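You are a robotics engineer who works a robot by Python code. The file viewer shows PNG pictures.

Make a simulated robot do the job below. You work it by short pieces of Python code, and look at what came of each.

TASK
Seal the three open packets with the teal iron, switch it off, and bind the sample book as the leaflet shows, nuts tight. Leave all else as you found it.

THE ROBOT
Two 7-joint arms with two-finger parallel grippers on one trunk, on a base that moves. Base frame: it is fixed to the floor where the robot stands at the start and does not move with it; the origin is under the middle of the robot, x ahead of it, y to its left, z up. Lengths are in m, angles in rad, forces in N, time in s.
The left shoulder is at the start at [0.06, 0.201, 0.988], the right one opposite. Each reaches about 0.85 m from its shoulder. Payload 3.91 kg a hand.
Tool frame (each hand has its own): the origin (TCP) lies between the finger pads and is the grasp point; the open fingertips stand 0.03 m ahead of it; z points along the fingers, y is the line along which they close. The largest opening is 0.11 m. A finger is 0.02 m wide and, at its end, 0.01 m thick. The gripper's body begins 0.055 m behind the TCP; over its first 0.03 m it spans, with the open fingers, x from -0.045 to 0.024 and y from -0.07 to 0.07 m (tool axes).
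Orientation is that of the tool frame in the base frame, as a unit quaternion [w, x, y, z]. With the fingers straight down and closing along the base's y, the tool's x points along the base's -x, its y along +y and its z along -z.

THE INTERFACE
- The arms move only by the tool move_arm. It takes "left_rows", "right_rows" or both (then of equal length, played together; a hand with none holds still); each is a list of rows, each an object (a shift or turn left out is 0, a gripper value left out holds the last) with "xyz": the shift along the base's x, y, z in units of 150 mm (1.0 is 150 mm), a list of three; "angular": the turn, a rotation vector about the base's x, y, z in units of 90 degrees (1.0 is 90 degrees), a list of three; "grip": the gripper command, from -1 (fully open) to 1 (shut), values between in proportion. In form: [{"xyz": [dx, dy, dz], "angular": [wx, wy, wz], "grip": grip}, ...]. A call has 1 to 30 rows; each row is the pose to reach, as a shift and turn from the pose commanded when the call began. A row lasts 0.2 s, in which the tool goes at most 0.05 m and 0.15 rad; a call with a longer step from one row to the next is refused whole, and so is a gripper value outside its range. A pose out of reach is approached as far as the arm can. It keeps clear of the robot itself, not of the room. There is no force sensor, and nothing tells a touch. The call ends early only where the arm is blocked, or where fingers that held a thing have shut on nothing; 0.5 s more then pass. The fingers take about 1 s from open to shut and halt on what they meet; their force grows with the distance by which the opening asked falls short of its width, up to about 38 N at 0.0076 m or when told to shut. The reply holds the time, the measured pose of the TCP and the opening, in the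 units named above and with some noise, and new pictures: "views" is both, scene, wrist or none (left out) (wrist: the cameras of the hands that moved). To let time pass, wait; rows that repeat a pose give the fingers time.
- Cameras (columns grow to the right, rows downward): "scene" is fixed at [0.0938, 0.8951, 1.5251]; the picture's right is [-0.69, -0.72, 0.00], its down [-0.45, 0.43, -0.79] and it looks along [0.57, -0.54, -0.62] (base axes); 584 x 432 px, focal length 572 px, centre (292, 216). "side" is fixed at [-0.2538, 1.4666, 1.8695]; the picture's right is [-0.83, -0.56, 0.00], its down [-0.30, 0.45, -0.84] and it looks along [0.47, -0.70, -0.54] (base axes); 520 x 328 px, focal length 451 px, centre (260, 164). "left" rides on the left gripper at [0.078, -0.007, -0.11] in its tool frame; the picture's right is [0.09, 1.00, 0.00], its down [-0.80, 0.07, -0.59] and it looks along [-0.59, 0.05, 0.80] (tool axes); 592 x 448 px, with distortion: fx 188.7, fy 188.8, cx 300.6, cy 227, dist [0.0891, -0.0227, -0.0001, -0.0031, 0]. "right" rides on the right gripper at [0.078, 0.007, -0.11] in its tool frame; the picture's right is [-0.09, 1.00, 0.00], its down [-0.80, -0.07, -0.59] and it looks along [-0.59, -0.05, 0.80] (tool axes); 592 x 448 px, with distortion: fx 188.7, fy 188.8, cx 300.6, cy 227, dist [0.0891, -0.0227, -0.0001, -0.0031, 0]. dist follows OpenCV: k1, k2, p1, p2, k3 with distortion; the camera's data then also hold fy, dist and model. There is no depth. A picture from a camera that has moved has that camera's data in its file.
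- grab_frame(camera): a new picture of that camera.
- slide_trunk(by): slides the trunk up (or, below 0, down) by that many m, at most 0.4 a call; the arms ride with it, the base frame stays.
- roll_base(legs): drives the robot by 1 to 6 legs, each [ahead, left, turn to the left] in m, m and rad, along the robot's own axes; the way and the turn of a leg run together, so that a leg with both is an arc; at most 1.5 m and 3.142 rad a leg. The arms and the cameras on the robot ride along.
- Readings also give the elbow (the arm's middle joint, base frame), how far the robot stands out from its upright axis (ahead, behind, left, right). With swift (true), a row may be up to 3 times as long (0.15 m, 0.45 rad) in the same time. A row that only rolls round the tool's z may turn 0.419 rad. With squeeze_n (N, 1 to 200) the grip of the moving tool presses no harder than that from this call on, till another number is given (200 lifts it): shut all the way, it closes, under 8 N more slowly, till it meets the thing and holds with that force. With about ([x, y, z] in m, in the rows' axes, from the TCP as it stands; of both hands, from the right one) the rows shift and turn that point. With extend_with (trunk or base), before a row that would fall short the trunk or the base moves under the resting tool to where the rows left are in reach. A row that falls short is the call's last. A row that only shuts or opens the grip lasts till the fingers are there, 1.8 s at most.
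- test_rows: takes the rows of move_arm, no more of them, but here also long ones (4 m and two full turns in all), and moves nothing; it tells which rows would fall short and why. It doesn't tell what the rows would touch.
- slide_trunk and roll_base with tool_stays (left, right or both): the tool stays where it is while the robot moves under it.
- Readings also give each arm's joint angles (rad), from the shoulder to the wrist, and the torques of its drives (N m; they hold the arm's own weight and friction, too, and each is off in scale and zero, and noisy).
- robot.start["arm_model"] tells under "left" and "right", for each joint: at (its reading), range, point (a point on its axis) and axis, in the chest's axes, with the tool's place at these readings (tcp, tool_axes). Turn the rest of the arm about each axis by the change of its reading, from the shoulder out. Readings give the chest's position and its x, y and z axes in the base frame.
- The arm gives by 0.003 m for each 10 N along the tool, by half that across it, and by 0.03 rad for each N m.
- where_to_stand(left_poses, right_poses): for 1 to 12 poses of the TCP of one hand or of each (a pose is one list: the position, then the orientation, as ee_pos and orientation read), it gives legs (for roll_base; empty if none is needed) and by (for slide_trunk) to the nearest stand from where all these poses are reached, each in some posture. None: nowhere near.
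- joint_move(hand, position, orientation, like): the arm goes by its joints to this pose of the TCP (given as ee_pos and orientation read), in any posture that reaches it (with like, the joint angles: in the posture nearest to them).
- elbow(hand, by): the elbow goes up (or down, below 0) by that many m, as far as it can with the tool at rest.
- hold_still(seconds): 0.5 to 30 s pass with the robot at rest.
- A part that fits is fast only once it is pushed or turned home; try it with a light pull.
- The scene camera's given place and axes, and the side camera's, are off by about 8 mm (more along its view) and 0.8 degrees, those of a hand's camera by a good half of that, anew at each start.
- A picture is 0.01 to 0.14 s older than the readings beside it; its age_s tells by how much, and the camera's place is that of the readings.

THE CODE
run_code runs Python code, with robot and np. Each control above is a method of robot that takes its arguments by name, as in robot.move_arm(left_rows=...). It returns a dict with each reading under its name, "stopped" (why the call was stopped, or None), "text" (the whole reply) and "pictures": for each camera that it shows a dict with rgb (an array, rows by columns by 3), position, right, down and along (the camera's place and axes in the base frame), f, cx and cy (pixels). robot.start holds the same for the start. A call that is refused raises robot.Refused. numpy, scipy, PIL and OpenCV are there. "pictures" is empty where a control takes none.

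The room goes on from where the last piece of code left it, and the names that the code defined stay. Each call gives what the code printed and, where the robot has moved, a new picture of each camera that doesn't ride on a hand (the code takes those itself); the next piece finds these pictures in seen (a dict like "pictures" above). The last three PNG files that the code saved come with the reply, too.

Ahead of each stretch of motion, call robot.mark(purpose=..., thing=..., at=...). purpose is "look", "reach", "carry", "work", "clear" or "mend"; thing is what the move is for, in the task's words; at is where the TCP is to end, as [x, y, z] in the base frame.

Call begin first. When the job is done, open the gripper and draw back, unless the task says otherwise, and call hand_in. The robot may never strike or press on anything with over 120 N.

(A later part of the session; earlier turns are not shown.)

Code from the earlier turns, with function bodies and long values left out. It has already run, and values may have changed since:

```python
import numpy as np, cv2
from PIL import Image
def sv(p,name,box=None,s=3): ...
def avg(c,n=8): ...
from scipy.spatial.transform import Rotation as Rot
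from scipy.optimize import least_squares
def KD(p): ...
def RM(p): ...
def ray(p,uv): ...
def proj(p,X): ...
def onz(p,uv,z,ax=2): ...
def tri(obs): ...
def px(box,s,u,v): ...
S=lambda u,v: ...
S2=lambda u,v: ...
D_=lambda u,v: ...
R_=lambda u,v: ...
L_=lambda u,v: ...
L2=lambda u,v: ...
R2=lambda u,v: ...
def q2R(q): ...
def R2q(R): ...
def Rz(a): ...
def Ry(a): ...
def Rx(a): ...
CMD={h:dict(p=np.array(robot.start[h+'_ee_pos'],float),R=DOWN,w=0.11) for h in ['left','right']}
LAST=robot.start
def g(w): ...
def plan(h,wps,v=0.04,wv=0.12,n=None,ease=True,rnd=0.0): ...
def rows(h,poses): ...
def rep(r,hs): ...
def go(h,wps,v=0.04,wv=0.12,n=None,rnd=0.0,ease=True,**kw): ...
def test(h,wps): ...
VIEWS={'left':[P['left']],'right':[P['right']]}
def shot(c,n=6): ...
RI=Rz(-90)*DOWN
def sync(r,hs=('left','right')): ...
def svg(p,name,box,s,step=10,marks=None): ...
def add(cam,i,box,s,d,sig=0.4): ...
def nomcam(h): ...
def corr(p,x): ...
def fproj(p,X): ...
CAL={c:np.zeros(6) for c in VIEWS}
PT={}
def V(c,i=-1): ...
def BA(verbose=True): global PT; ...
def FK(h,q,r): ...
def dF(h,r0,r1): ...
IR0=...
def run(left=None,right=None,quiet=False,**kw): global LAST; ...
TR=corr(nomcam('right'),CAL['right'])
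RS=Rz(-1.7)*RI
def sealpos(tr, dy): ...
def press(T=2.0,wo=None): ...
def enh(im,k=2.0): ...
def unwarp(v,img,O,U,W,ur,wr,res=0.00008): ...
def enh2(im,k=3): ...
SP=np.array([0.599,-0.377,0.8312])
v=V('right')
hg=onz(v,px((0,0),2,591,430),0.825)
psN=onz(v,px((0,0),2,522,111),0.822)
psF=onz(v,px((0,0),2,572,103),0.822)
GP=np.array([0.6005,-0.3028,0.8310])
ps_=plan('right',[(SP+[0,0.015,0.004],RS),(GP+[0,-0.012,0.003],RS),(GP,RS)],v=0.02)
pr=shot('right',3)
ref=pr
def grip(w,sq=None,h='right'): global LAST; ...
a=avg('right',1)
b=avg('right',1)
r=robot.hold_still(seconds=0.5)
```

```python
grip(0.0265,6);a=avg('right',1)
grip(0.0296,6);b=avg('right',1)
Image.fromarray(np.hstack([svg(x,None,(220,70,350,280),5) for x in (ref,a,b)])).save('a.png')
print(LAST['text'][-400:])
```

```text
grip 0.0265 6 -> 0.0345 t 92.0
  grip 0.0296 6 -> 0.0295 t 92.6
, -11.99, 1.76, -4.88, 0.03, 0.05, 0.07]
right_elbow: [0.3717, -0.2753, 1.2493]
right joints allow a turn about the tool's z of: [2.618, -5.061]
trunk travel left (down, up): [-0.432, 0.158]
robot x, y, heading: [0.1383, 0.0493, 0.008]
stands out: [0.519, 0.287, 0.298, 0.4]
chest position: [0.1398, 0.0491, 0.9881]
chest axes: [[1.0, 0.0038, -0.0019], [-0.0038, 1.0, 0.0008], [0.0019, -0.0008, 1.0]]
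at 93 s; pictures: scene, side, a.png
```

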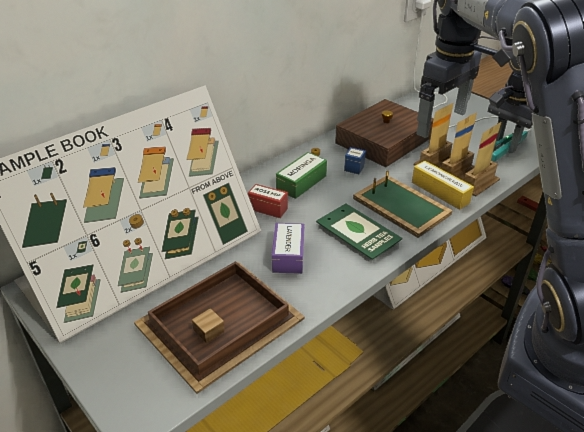

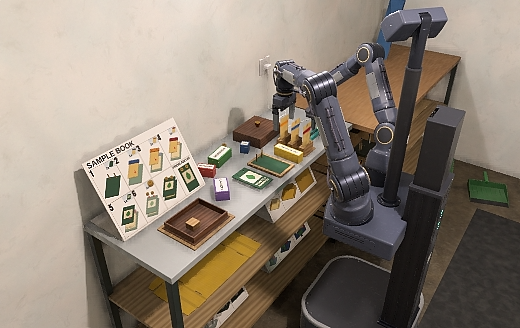

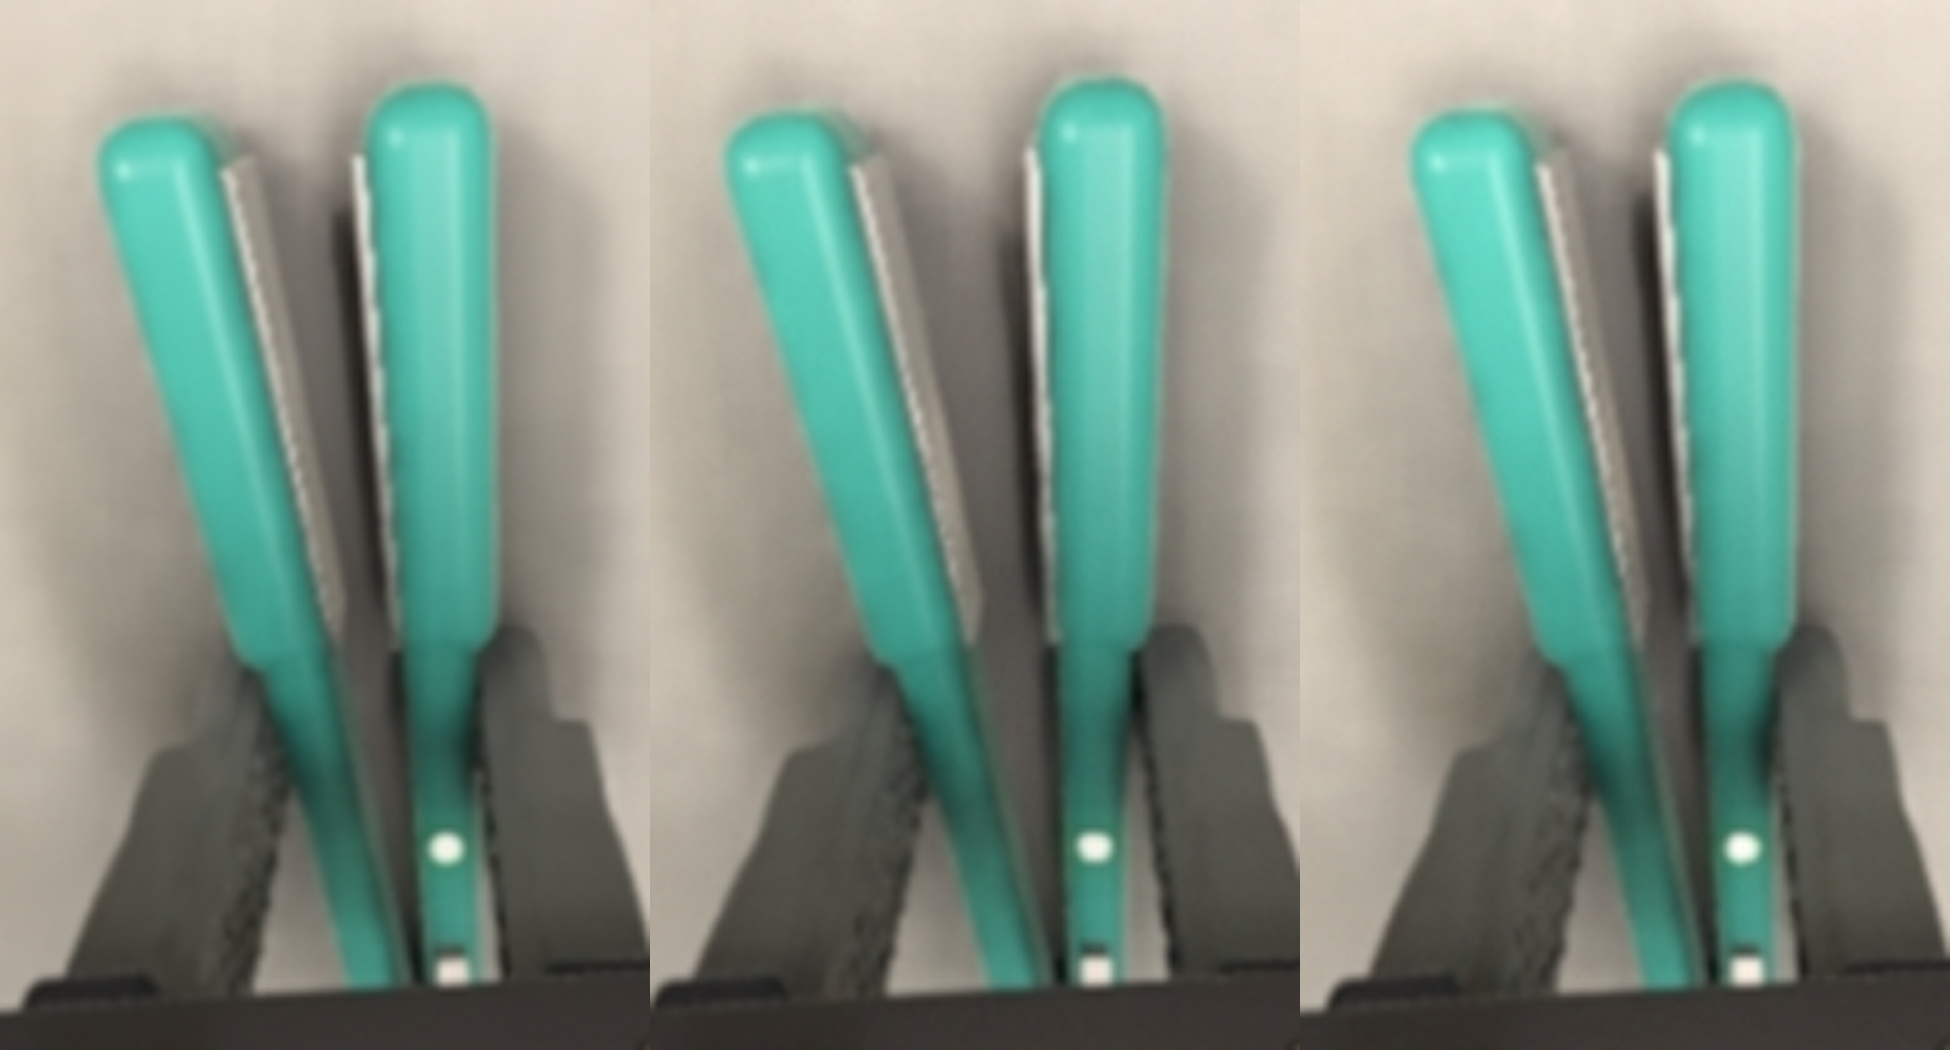

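```python
grip(0.0165,200)
r=robot.hold_still(seconds=3);print(r['right_gripper_width'])
grip(0.0225)
grip(0.029);b=avg('right',2)
Image.fromarray(np.hstack([svg(x,None,(220,70,350,280),5) for x in (ref,b)])).save('a.png')
```

```text
grip 0.0165 200 -> 0.0226 t 93.4
0.0226
  grip 0.0225 None -> 0.0236 t 97.5
  grip 0.029 None -> 0.0296 t 98.3
at 98 s; pictures: scene, side, a.png
```

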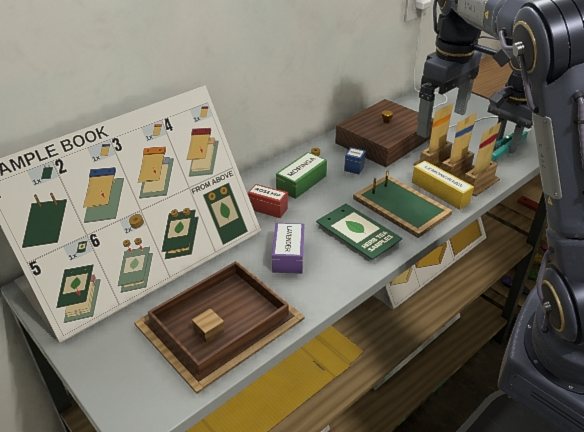

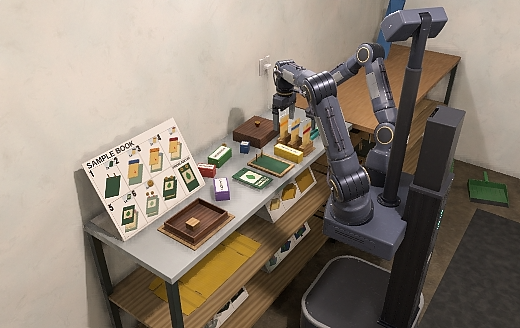

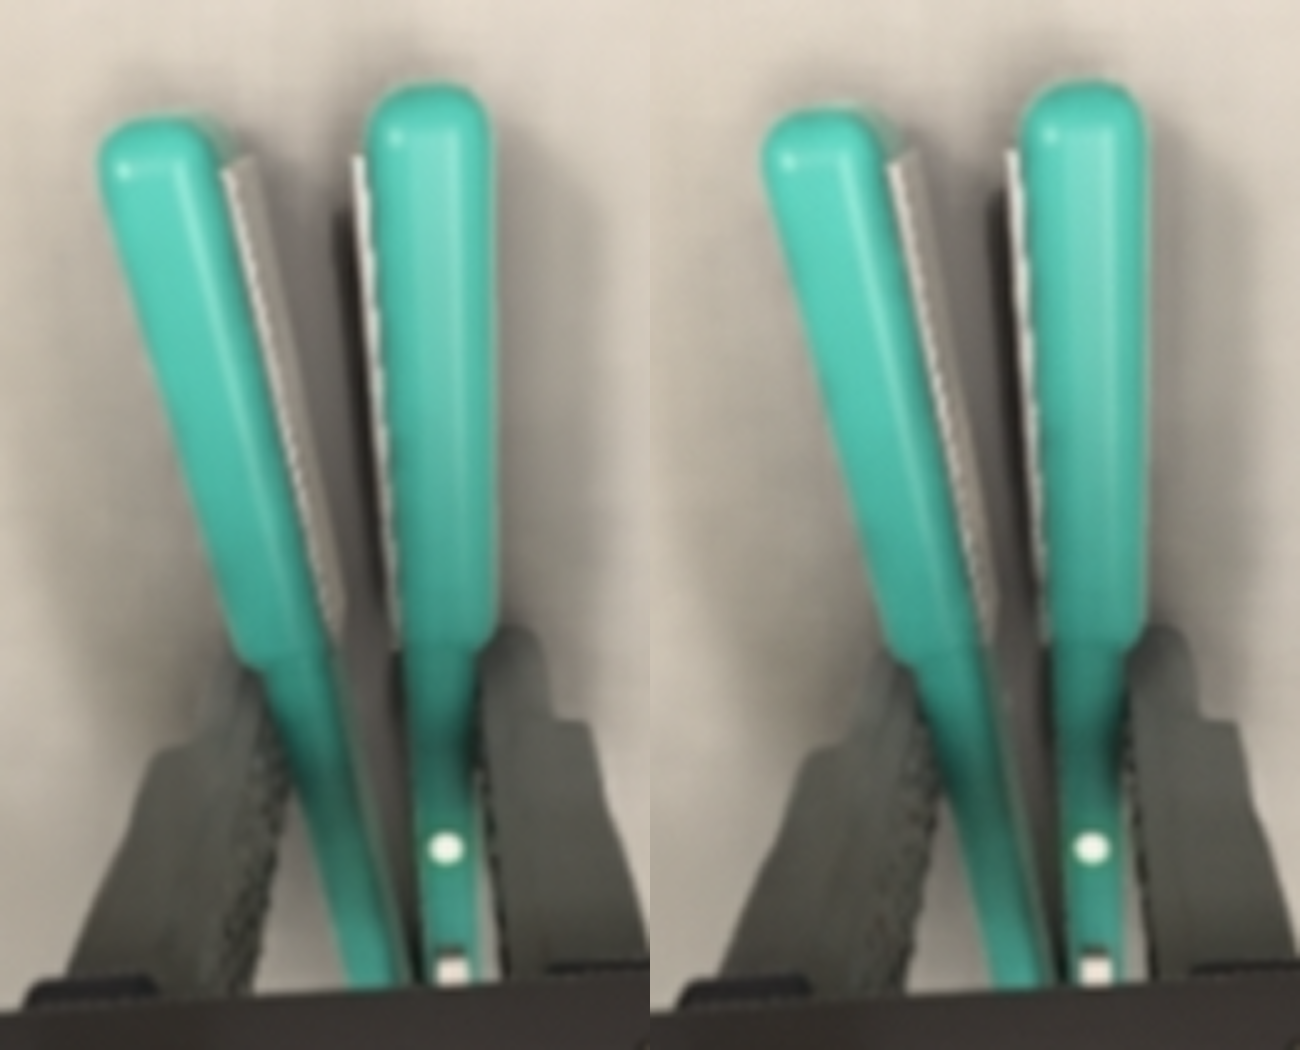

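```python
ref=b
for k,uv in dict(peN=(895-650,166),peF=(1011-650,152),psN=(985-650,645),psF=(1046-650,645)).items(): print(k,onz(TR,px((220,70),5,*uv),0.006))
XH=0.0195;ZS=0.9488
def sealpos(tr,dy):
    y=tr[1]+dy-XH;return np.array([tr[0]+0.03*(y-tr[1]),y,ZS])
to=PT['oTR'].copy();to[0]=0.6835
OFF=np.array([-0.0005,0,0.0005])
robot.mark(purpose='carry',thing='teal iron to the orange packet',at=sealpos(to,0.0075).tolist())
r=go('right',[([0.605,-0.30,0.875],RS),([0.672,-0.27,0.945],RS),(sealpos(to,-0.066)+OFF,RS)],v=0.028,rnd=0.7)
pr=shot('right',3);v=V('right')
svg(pr,'a.png',(200,0,400,280),5,marks=fproj(v,[PT[k] for k in ['oTR','bTR']]))
```

```text
peN [ 0.0733 -0.0058  0.006 ]
peF [0.0735 0.0059 0.006 ]
psN [ 0.0197 -0.0041  0.006 ]
psF [0.019  0.0043 0.006 ]
t 100.9 stopped None
right cmd [ 0.6804 -0.248   0.9493] meas [ 0.6827 -0.2466  0.9484] rot err [ 0.0014  0.0014 -0.0014] w 0.0296
   q [-0.031  0.581 -0.164  1.293 -0.274  1.246  1.588] tau [ -5.5  -14.16   1.97  -6.26   0.06  -0.05  -0.05]
right view 23 [ 0.6918 -0.1702  1.0597]
at 101 s; pictures: scene, side, a.png
```

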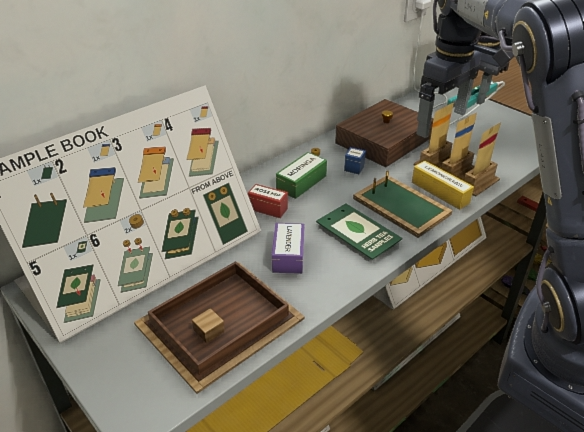

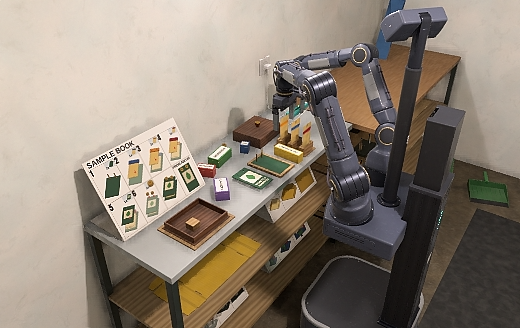

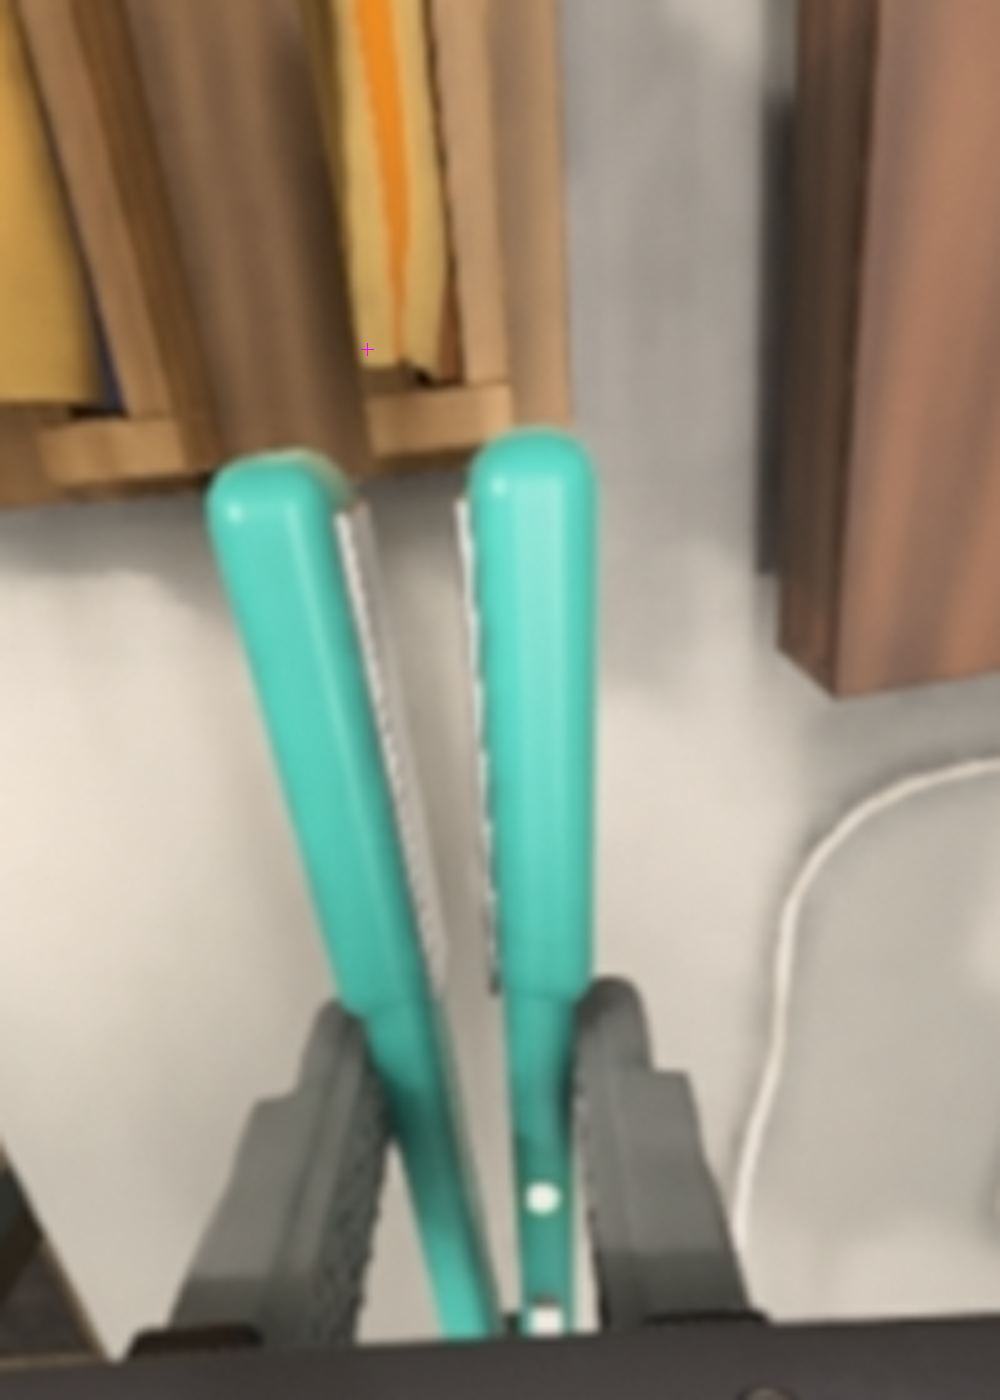

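```python
ct=onz(TR,px((200,0),5,362,366),0.9484-0.945);print(ct)
c=CMD['right'];cw=c['p']+c['R'].apply(ct);print(cw)
to=cw.copy();ZS=0.9495
robot.mark(purpose='carry',thing='teal iron to the orange packet',at=sealpos(to,0.0075).tolist())
r=go('right',[(sealpos(to,-0.056),RS),(sealpos(to,0.0075),RS)],v=0.018)
pr=shot('right',3);v=V('right')
svg(pr,'a.png',(100,50,400,280),6,marks=fproj(v,[PT[k] for k in ['oTR','bTR','oTL','bTL']]))
```

```text
[ 0.084  -0.0017  0.0034]
[ 0.6813 -0.164   0.9459]
t 102.6 stopped None
right cmd [ 0.6809 -0.176   0.9495] meas [ 0.6813 -0.176   0.9488] rot err [-0.0014  0.0014 -0.0014] w 0.0296
   q [-0.168  0.606 -0.155  1.339 -0.281  1.229  1.744] tau [ -6.12 -12.87   2.3   -6.61   0.17   0.02   0.01]
right view 24 [ 0.6897 -0.0984  1.0585]
at 103 s; pictures: scene, side, a.png
```

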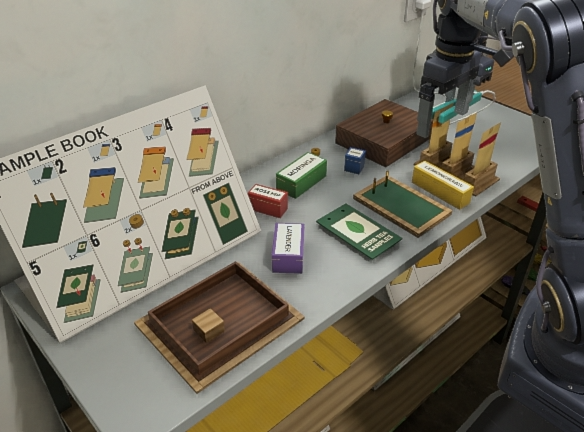

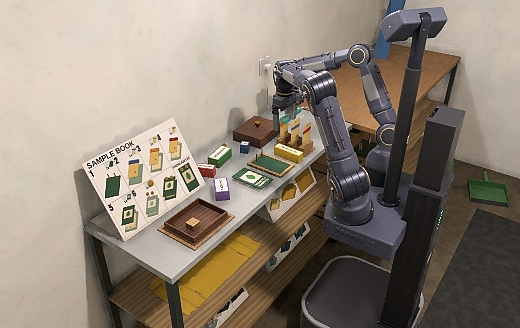

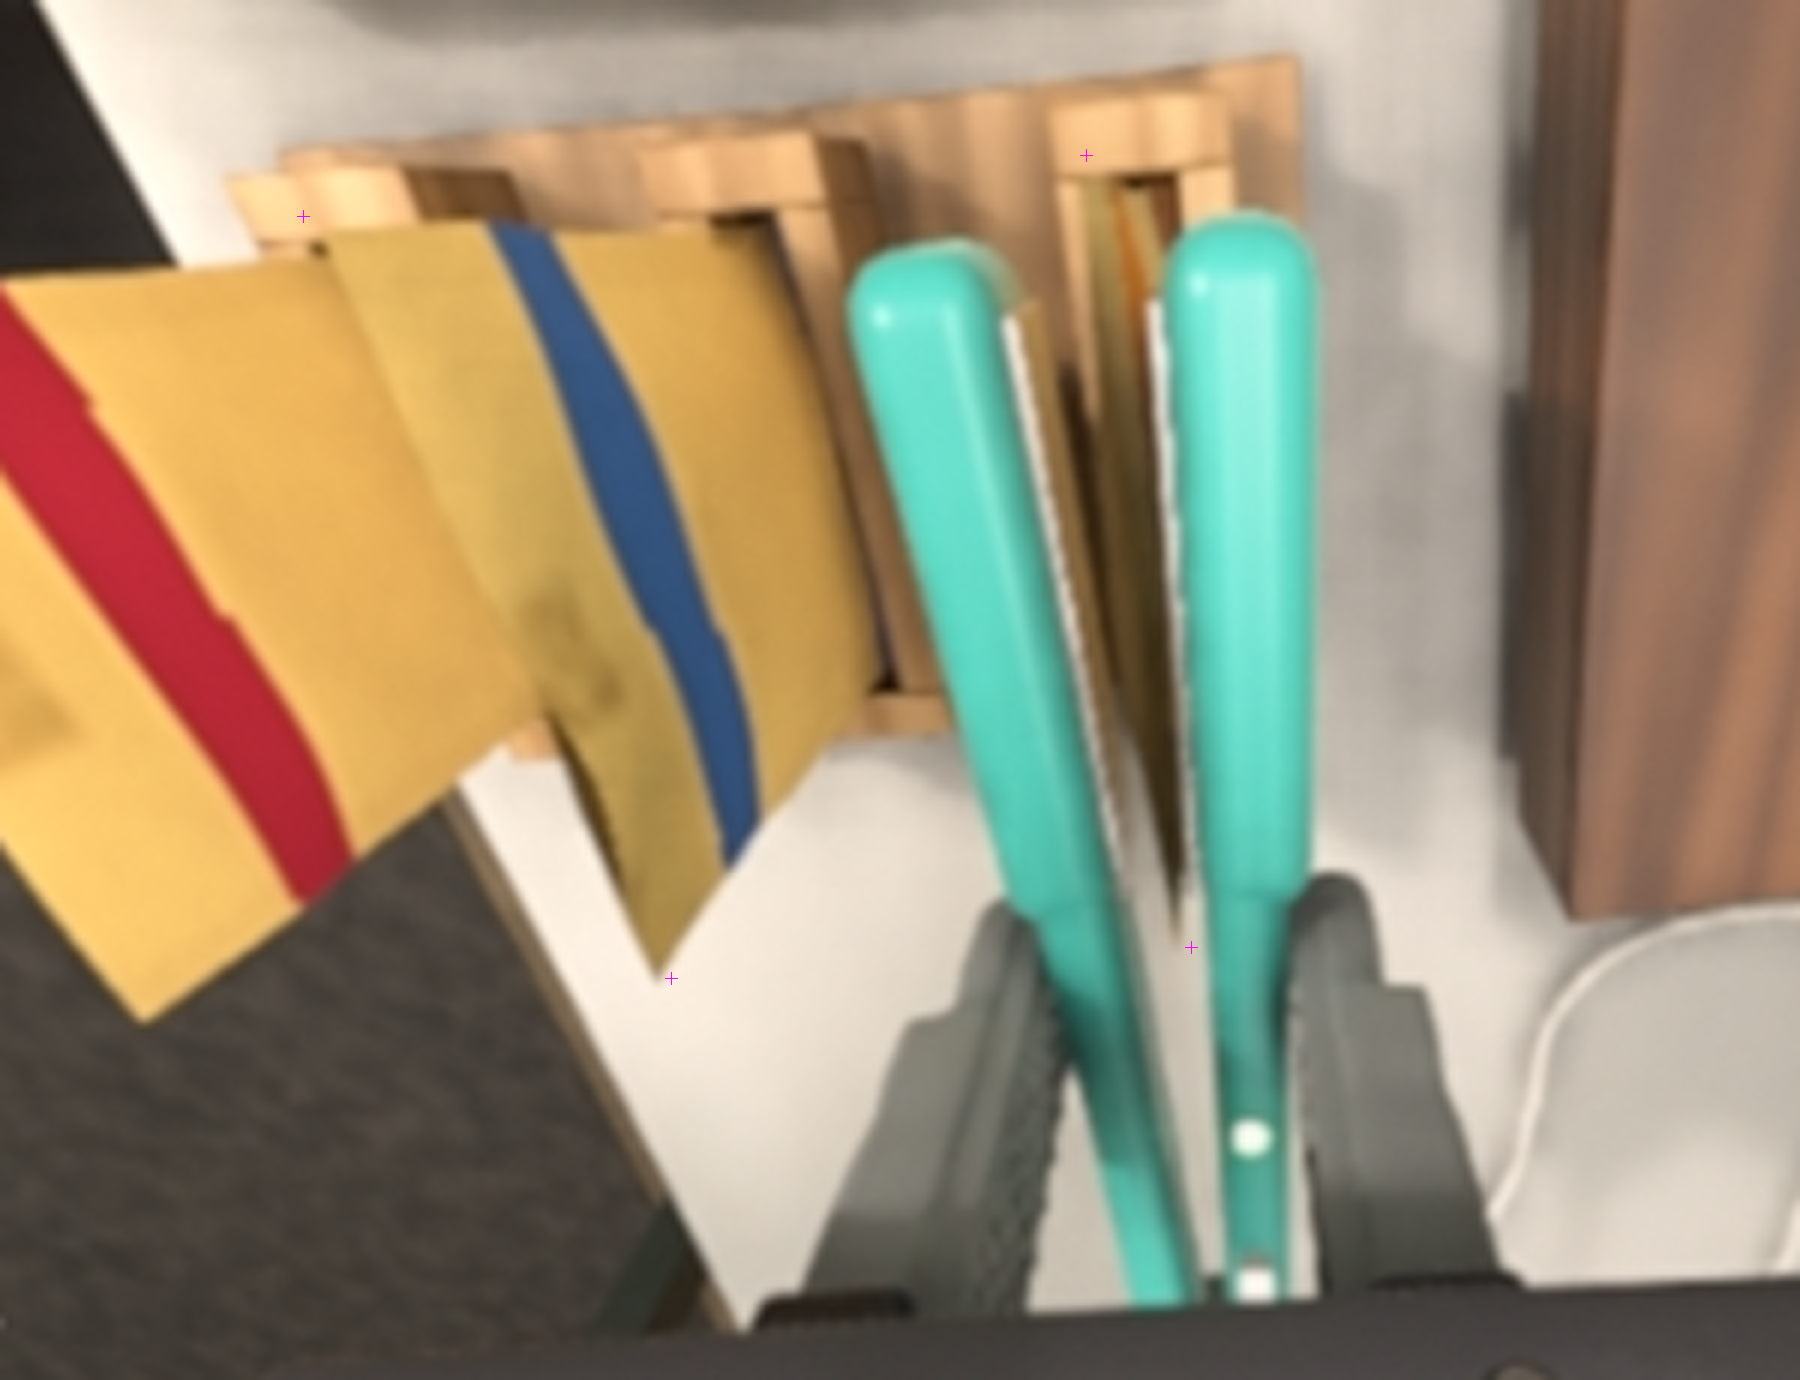

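```python
def press(T=1.8):
    grip(0.0165)
    robot.hold_still(seconds=T);a=avg('right',1)
    grip(0.0225);grip(0.029);b=avg('right',1)
    return a,b
def held(p):
    im=p['rgb'].astype(float);x=im[120:170,304:312].mean((0,1));return x[1]>x[0]*1.4
c=CMD['right']
robot.mark(purpose='work',thing='seal the orange packet with the teal iron',at=c['p'].tolist())
a,b=press(1.8);print(held(b))
Image.fromarray(np.hstack([svg(x,None,(220,60,350,280),5) for x in (a,b)])).save('a.png')
tb=np.array([0.6225,-0.1612,0.945])
if held(b):
    robot.mark(purpose='carry',thing='teal iron to the blue packet',at=sealpos(tb,0.0075).tolist())
    r=go('right',[(sealpos(to,-0.072)+[0.001,0,0],RS),((sealpos(to,-0.078)+sealpos(tb,-0.078))/2,RS),(sealpos(tb,-0.073),RS),(sealpos(tb,-0.06),RS),(sealpos(tb,0.0075),RS)],v=0.018,rnd=0.3)
pr=shot('right',8);v=V('right');ps=avg('scene',6)
svg(pr,'b.png',(100,50,440,280),5);svg(ps,'c.png',(420,90,520,160),14)
```

```text
grip 0.0165 None -> 0.0233 t 103.3
  grip 0.0225 None -> 0.0238 t 105.8
  grip 0.029 None -> 0.0287 t 106.6
False
right view 25 [ 0.6911 -0.0995  1.0599]
at 107 s; pictures: scene, side, a.png, b.png, c.png
```

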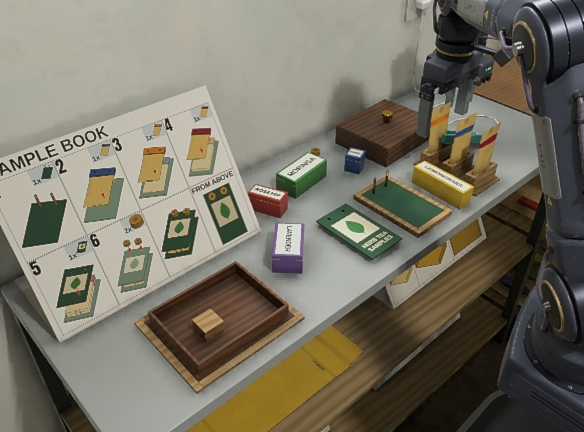

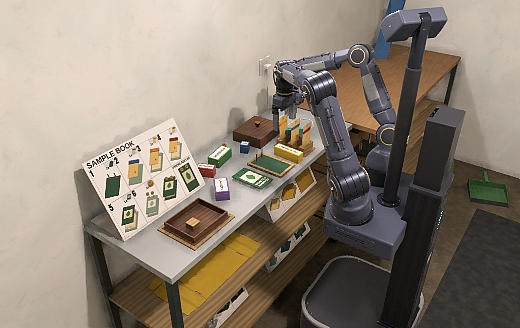

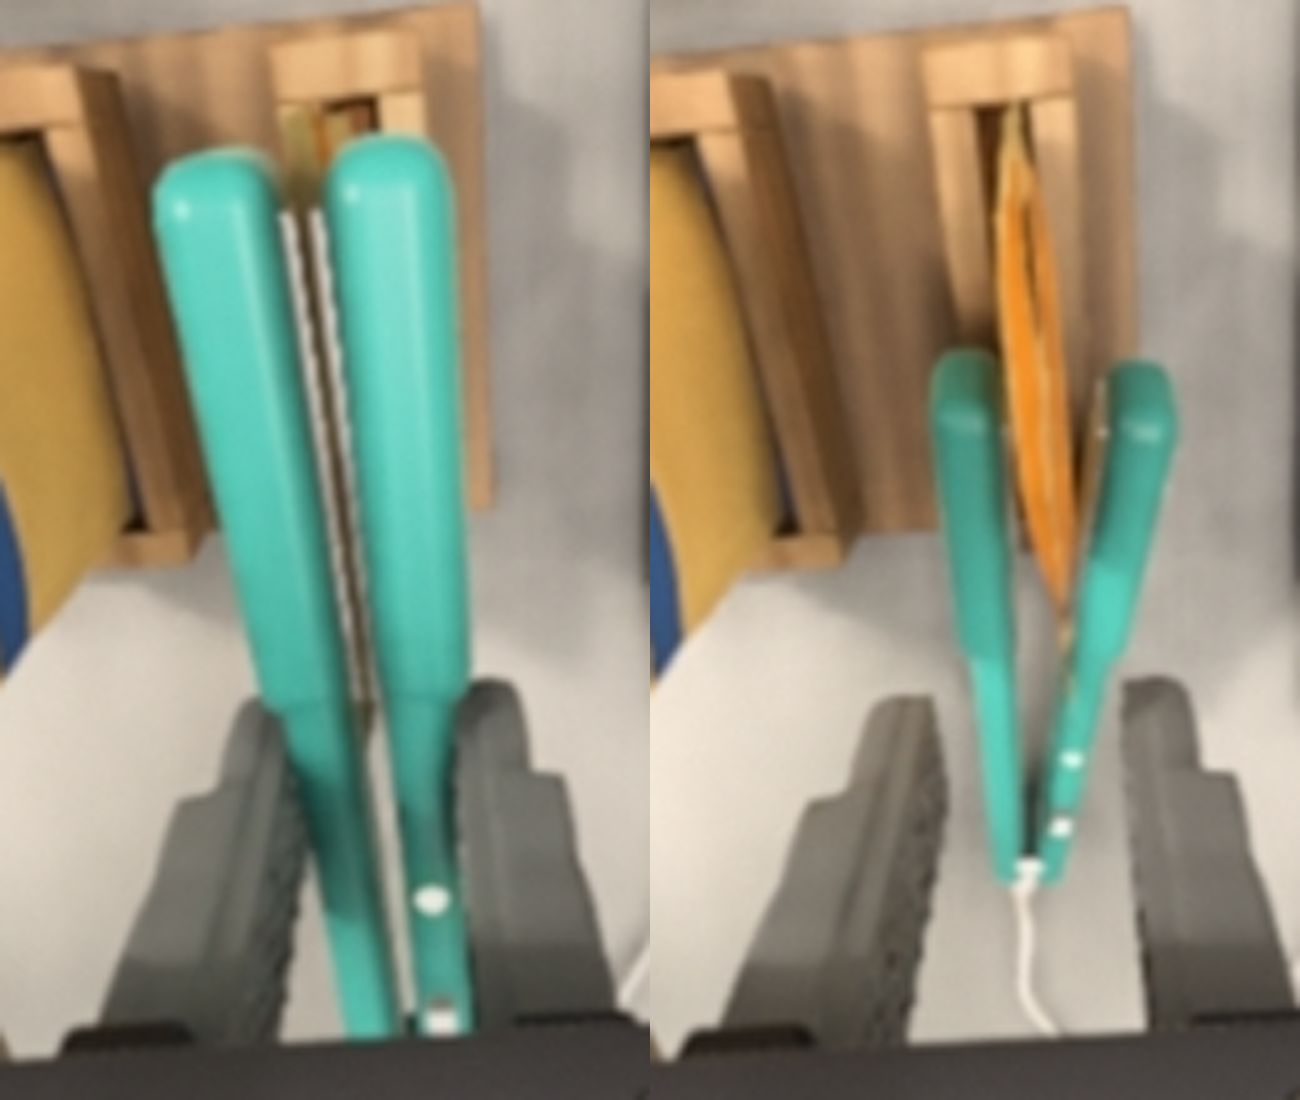

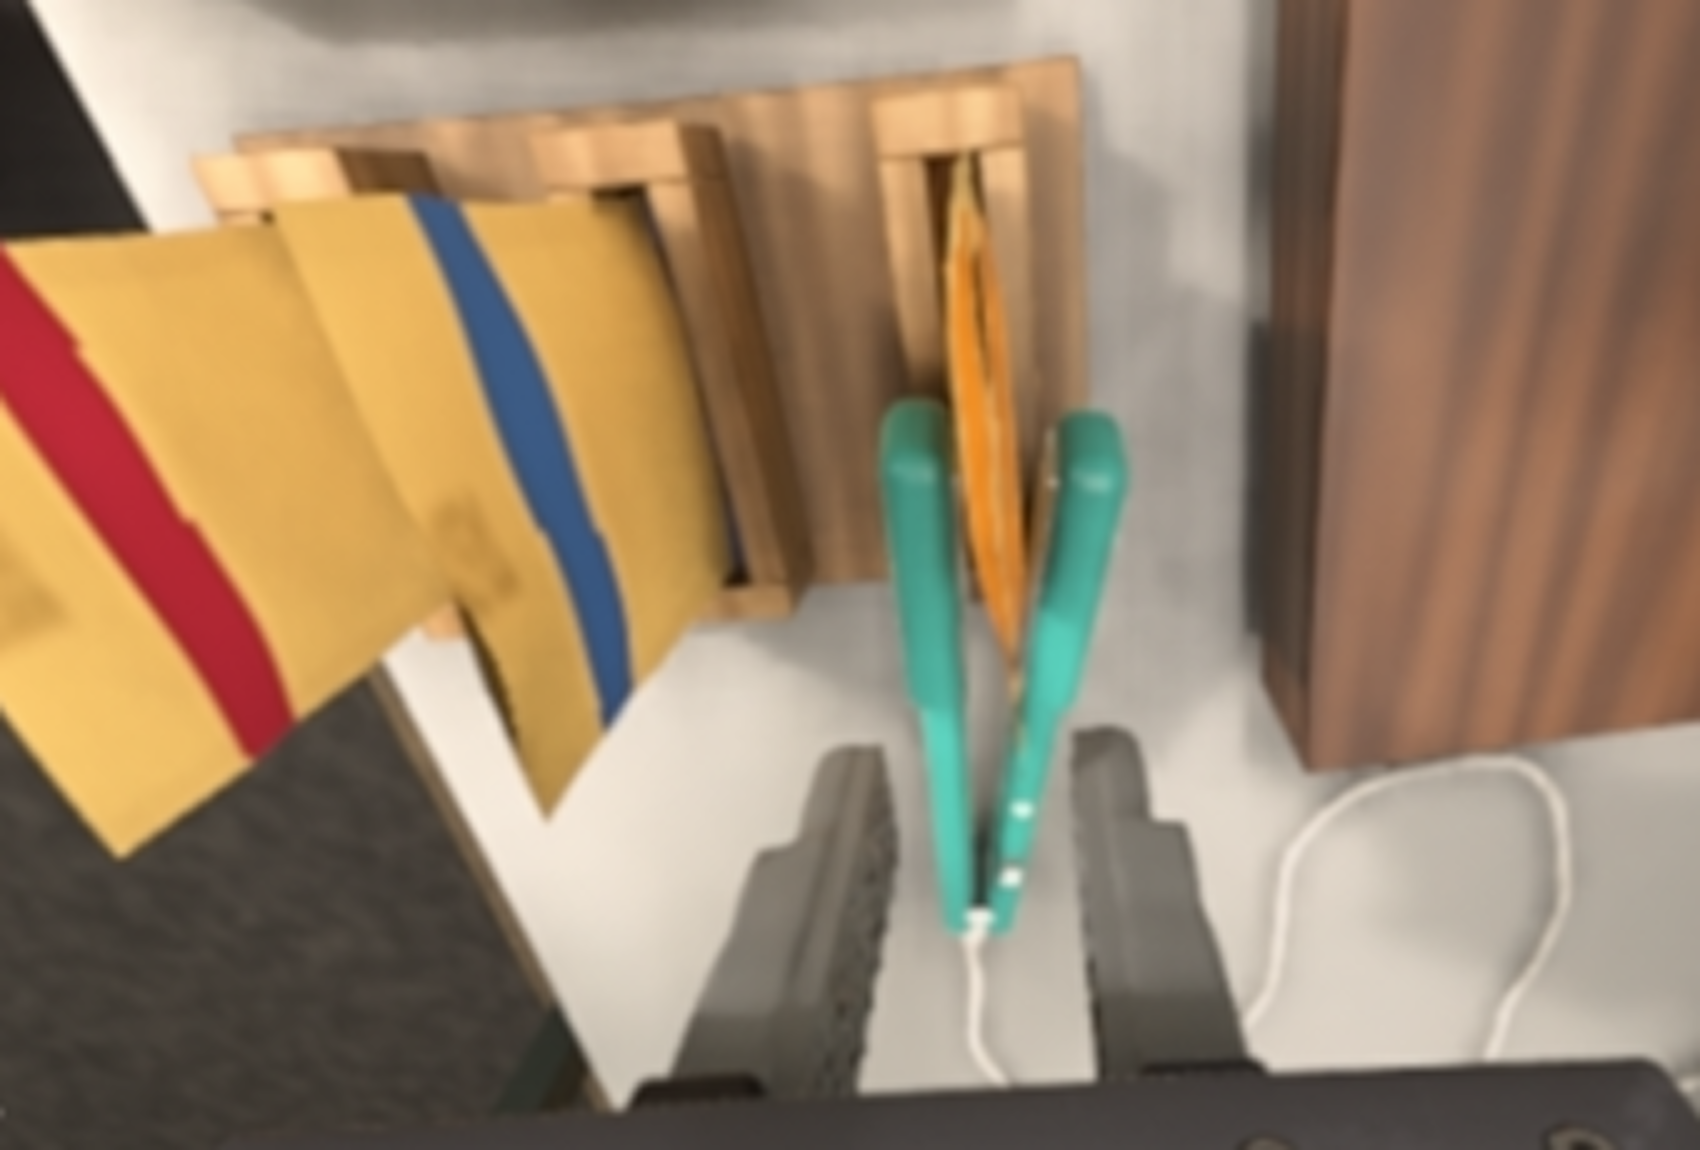

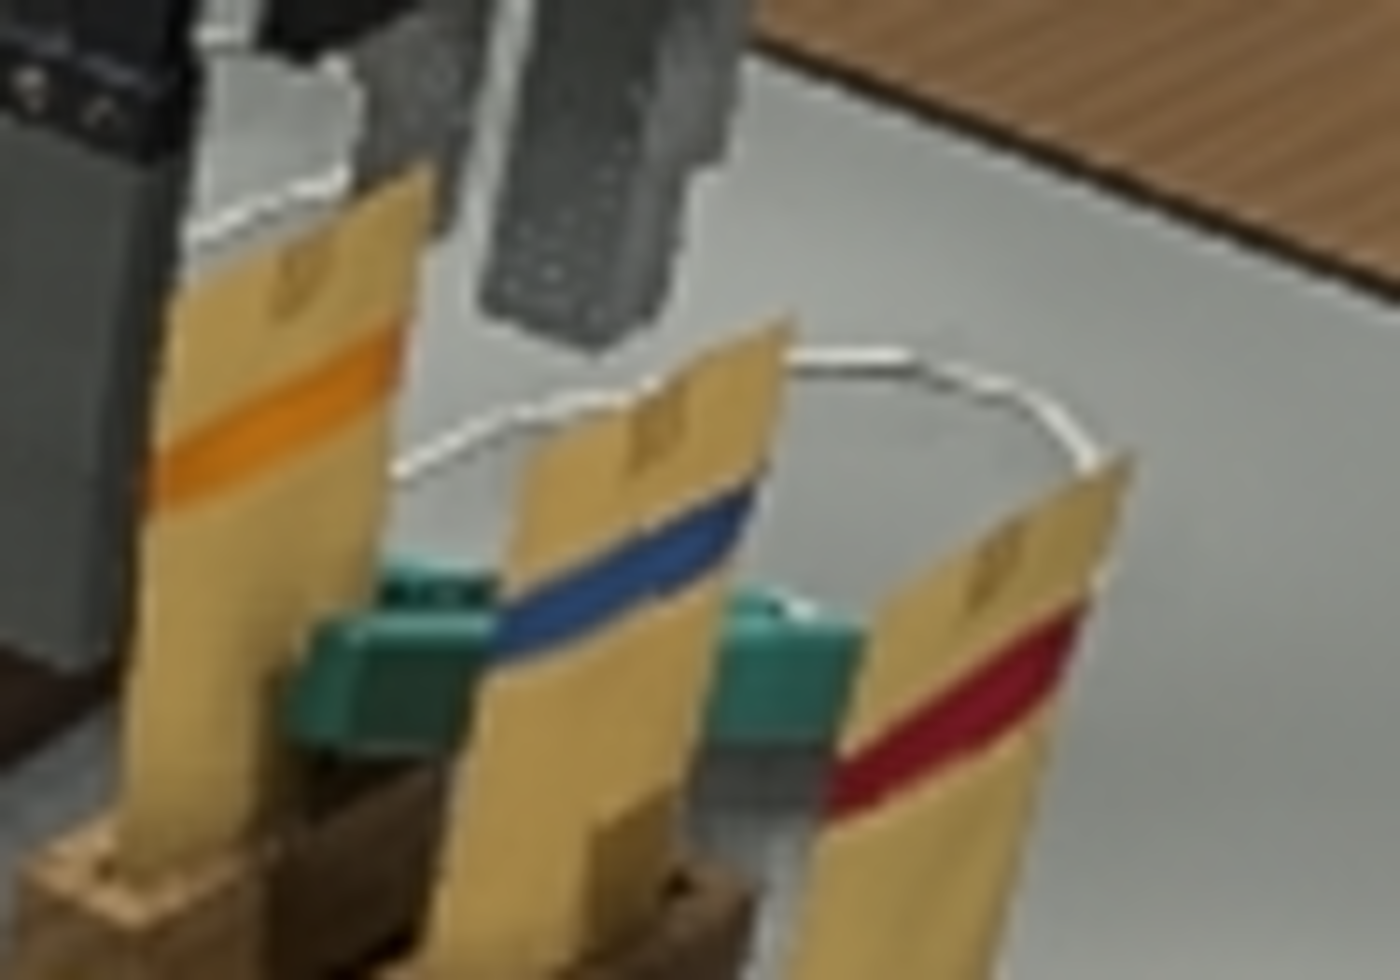

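```python
pl=avg('left',6);vl=corr(pl,CAL['left']);v=V('right',25)
h0=IR0['hinge'];d=(IR0['peN']+IR0['peF'])/2-h0;d[2]=0;d/=np.linalg.norm(d)
M0=np.array([np.cross(d,[0,0,1]),d,[0,0,1]])
IM={k:M0@(x-h0) for k,x in IR0.items()};print(IM)
Bq=(100,50)
ob=[(v,'hinge',px(Bq,5,979,917)),(v,'sw',px(Bq,5,1012,877)),(v,'led',px(Bq,5,1022,808)),(v,'peF',px(Bq,5,1052,482)),(v,'peN',px(Bq,5,957,478)),(V('scene',0),'hinge',px((420,90),14,795,607))]
def fit(ob,model,x0):
    f=lambda x:np.concatenate([fproj(p,x[3:]+Rot.from_rotvec(x[:3]).apply(model[k]))[0]-uv for p,k,uv in ob])
    r=least_squares(f,x0);print('res',np.round(r.fun,1));return Rot.from_rotvec(r.x[:3]),r.x[3:]
Ri,pi_=fit(ob,IM,[0.4,0,0,0.68,-0.26,0.83]);print(Ri.as_euler('ZXY',degrees=True),pi_)
W={k:pi_+Ri.apply(x) for k,x in IM.items()};print(W)
svg(pl,'a.png',(60,110,260,260),8,marks=fproj(vl,list(W.values())))
svg(pr,'b.png',(260,70,330,250),10)
```

```text
{'peN': array([-0.0088,  0.143 , -0.003 ]), 'peF': array([ 0.0088,  0.1429, -0.003 ]), 'psN': array([-0.0057,  0.0872, -0.003 ]), 'psF': array([ 0.0057,  0.0872, -0.003 ]), 'led': array([0.0093, 0.0518, 0.    ]), 'sw': array([0.008 , 0.0261, 0.0038]), 'hinge': array([0., 0., 0.]), 'oN': array([-0.0164,  0.0802, -0.005 ]), 'oF': array([ 0.0169,  0.0793, -0.005 ])}
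res [ 0.3 -0.4 -0.  -0.   0.   0.2  0.1 -0.2 -0.1  0.1  0.6 -0.1]
[-10.4177  19.7523   4.1831] [ 0.6653 -0.2733  0.8305]
{'peN': array([ 0.6809, -0.1385,  0.8766]), 'peF': array([ 0.6982, -0.1413,  0.8753]), 'psN': array([ 0.6744, -0.1907,  0.8575]), 'psF': array([ 0.6856, -0.1924,  0.8567]), 'led': array([ 0.6833, -0.2267,  0.8473]), 'sw': array([ 0.6776, -0.2517,  0.8423]), 'hinge': array([ 0.6653, -0.2733,  0.8305]), 'oN': array([ 0.6627, -0.1947,  0.854 ]), 'oF': array([ 0.6953, -0.2008,  0.8514])}
at 107 s; pictures: a.png, b.png
```

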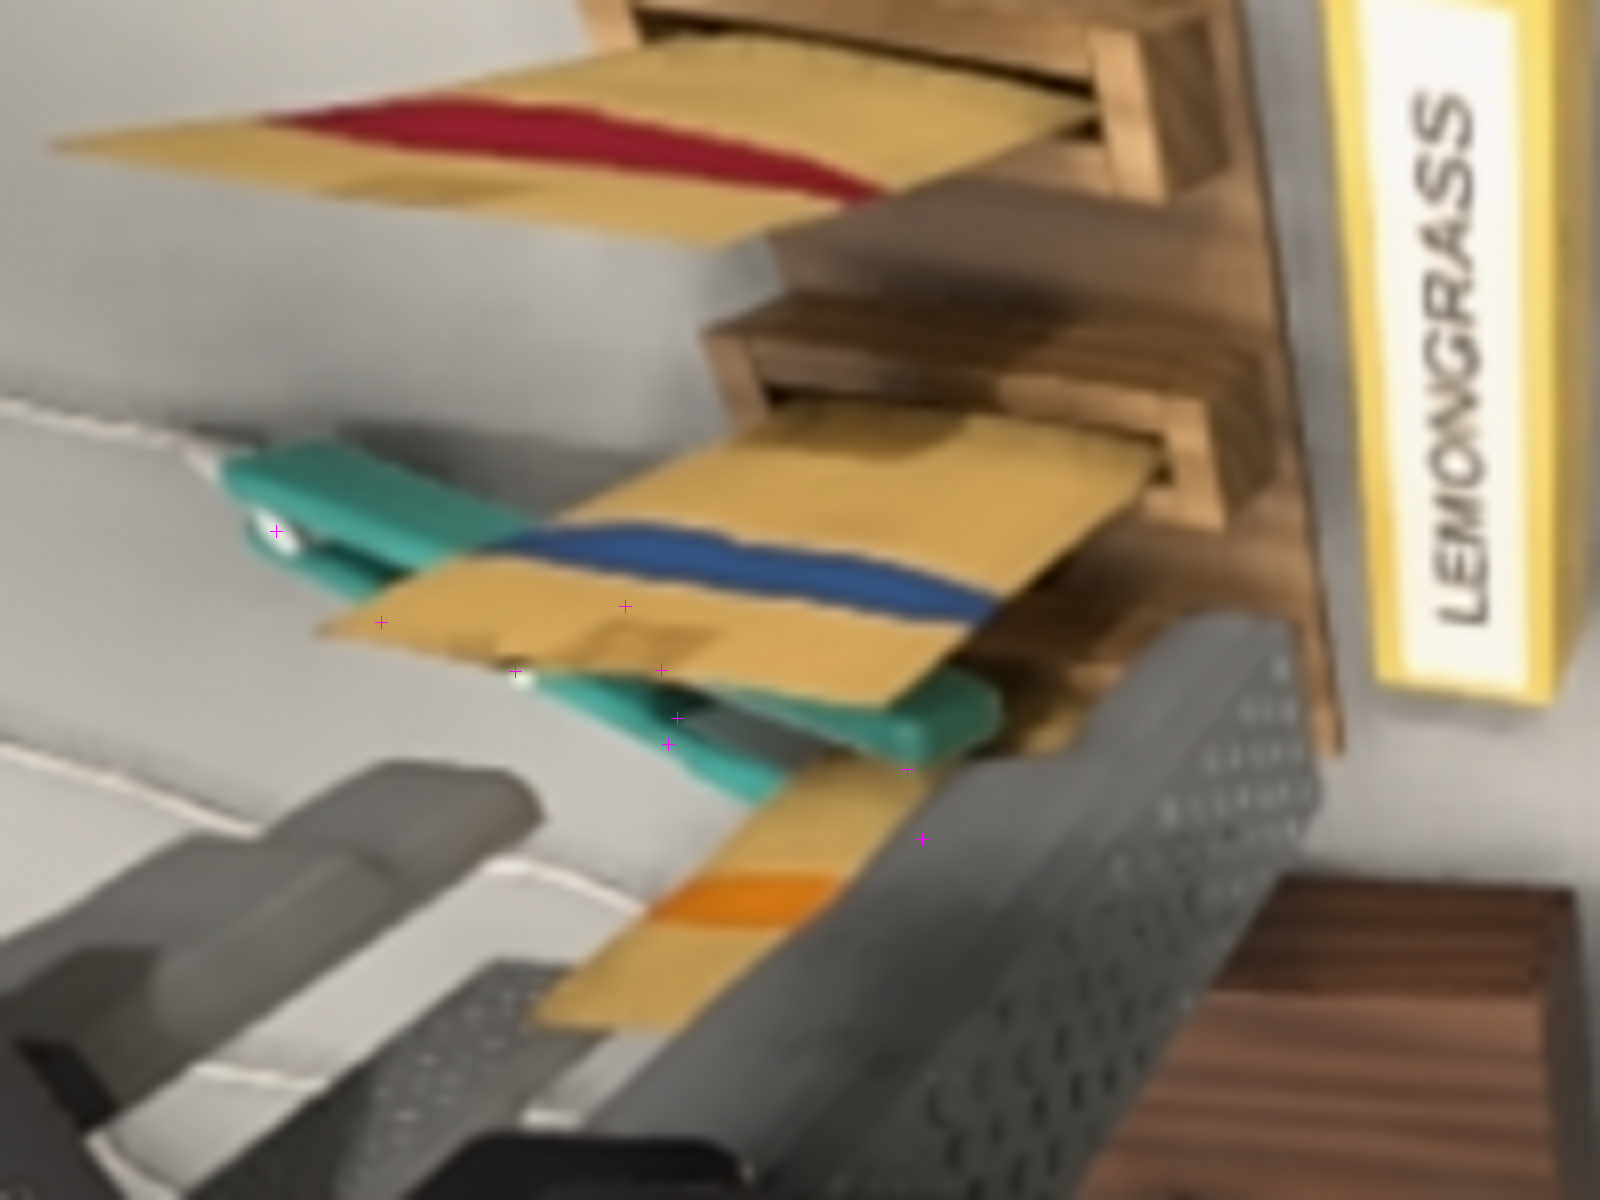

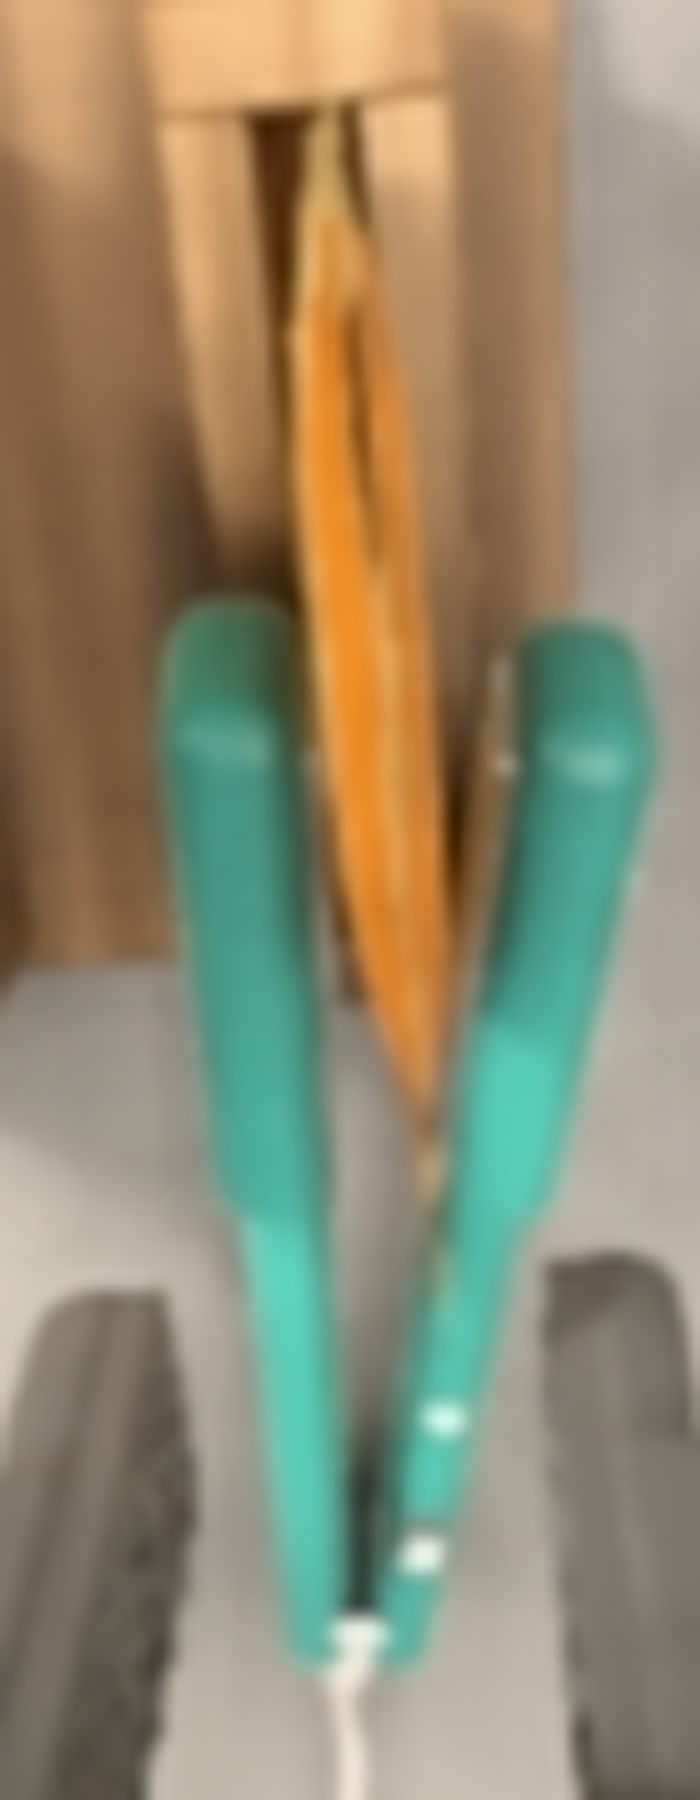

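```python
RH=Ri*RI
HP=pi_+Ri.apply([0,-0.005,0.0075])+[-0.001,-0.0005,0]
robot.mark(purpose='mend',thing='teal iron',at=HP.tolist())
r0=LAST
ps_=plan('right',[(HP+Ri.apply([0,0,0.04]),RH,0.046),(HP,RH,0.046)],v=0.026,rnd=0.4)
ps_+=[(HP,RH,0.0165)]
r=run(right=ps_);print(dF('right',r0,r))
pr=shot('right',2);ref=pr
Image.fromarray(np.hstack([svg(x,None,(200,0,380,280),4) for x in (VIEWS['right'][20],pr)])).save('a.png')
```

```text
t 110.1 stopped None
right cmd [ 0.6635 -0.281   0.8358] meas [ 0.664  -0.2796  0.8351] rot err [-0.0028 -0.0003 -0.0021] w 0.023
   q [ 0.321  0.716 -0.063  1.353  0.044  1.08   1.358] tau [ -5.61 -14.76   2.39  -5.08   0.41   0.25  -0.04]
[-4.2826  0.3302  4.7289]
right view 26 [ 0.6847 -0.2468  0.9643]
at 110 s; pictures: scene, side, a.png
```

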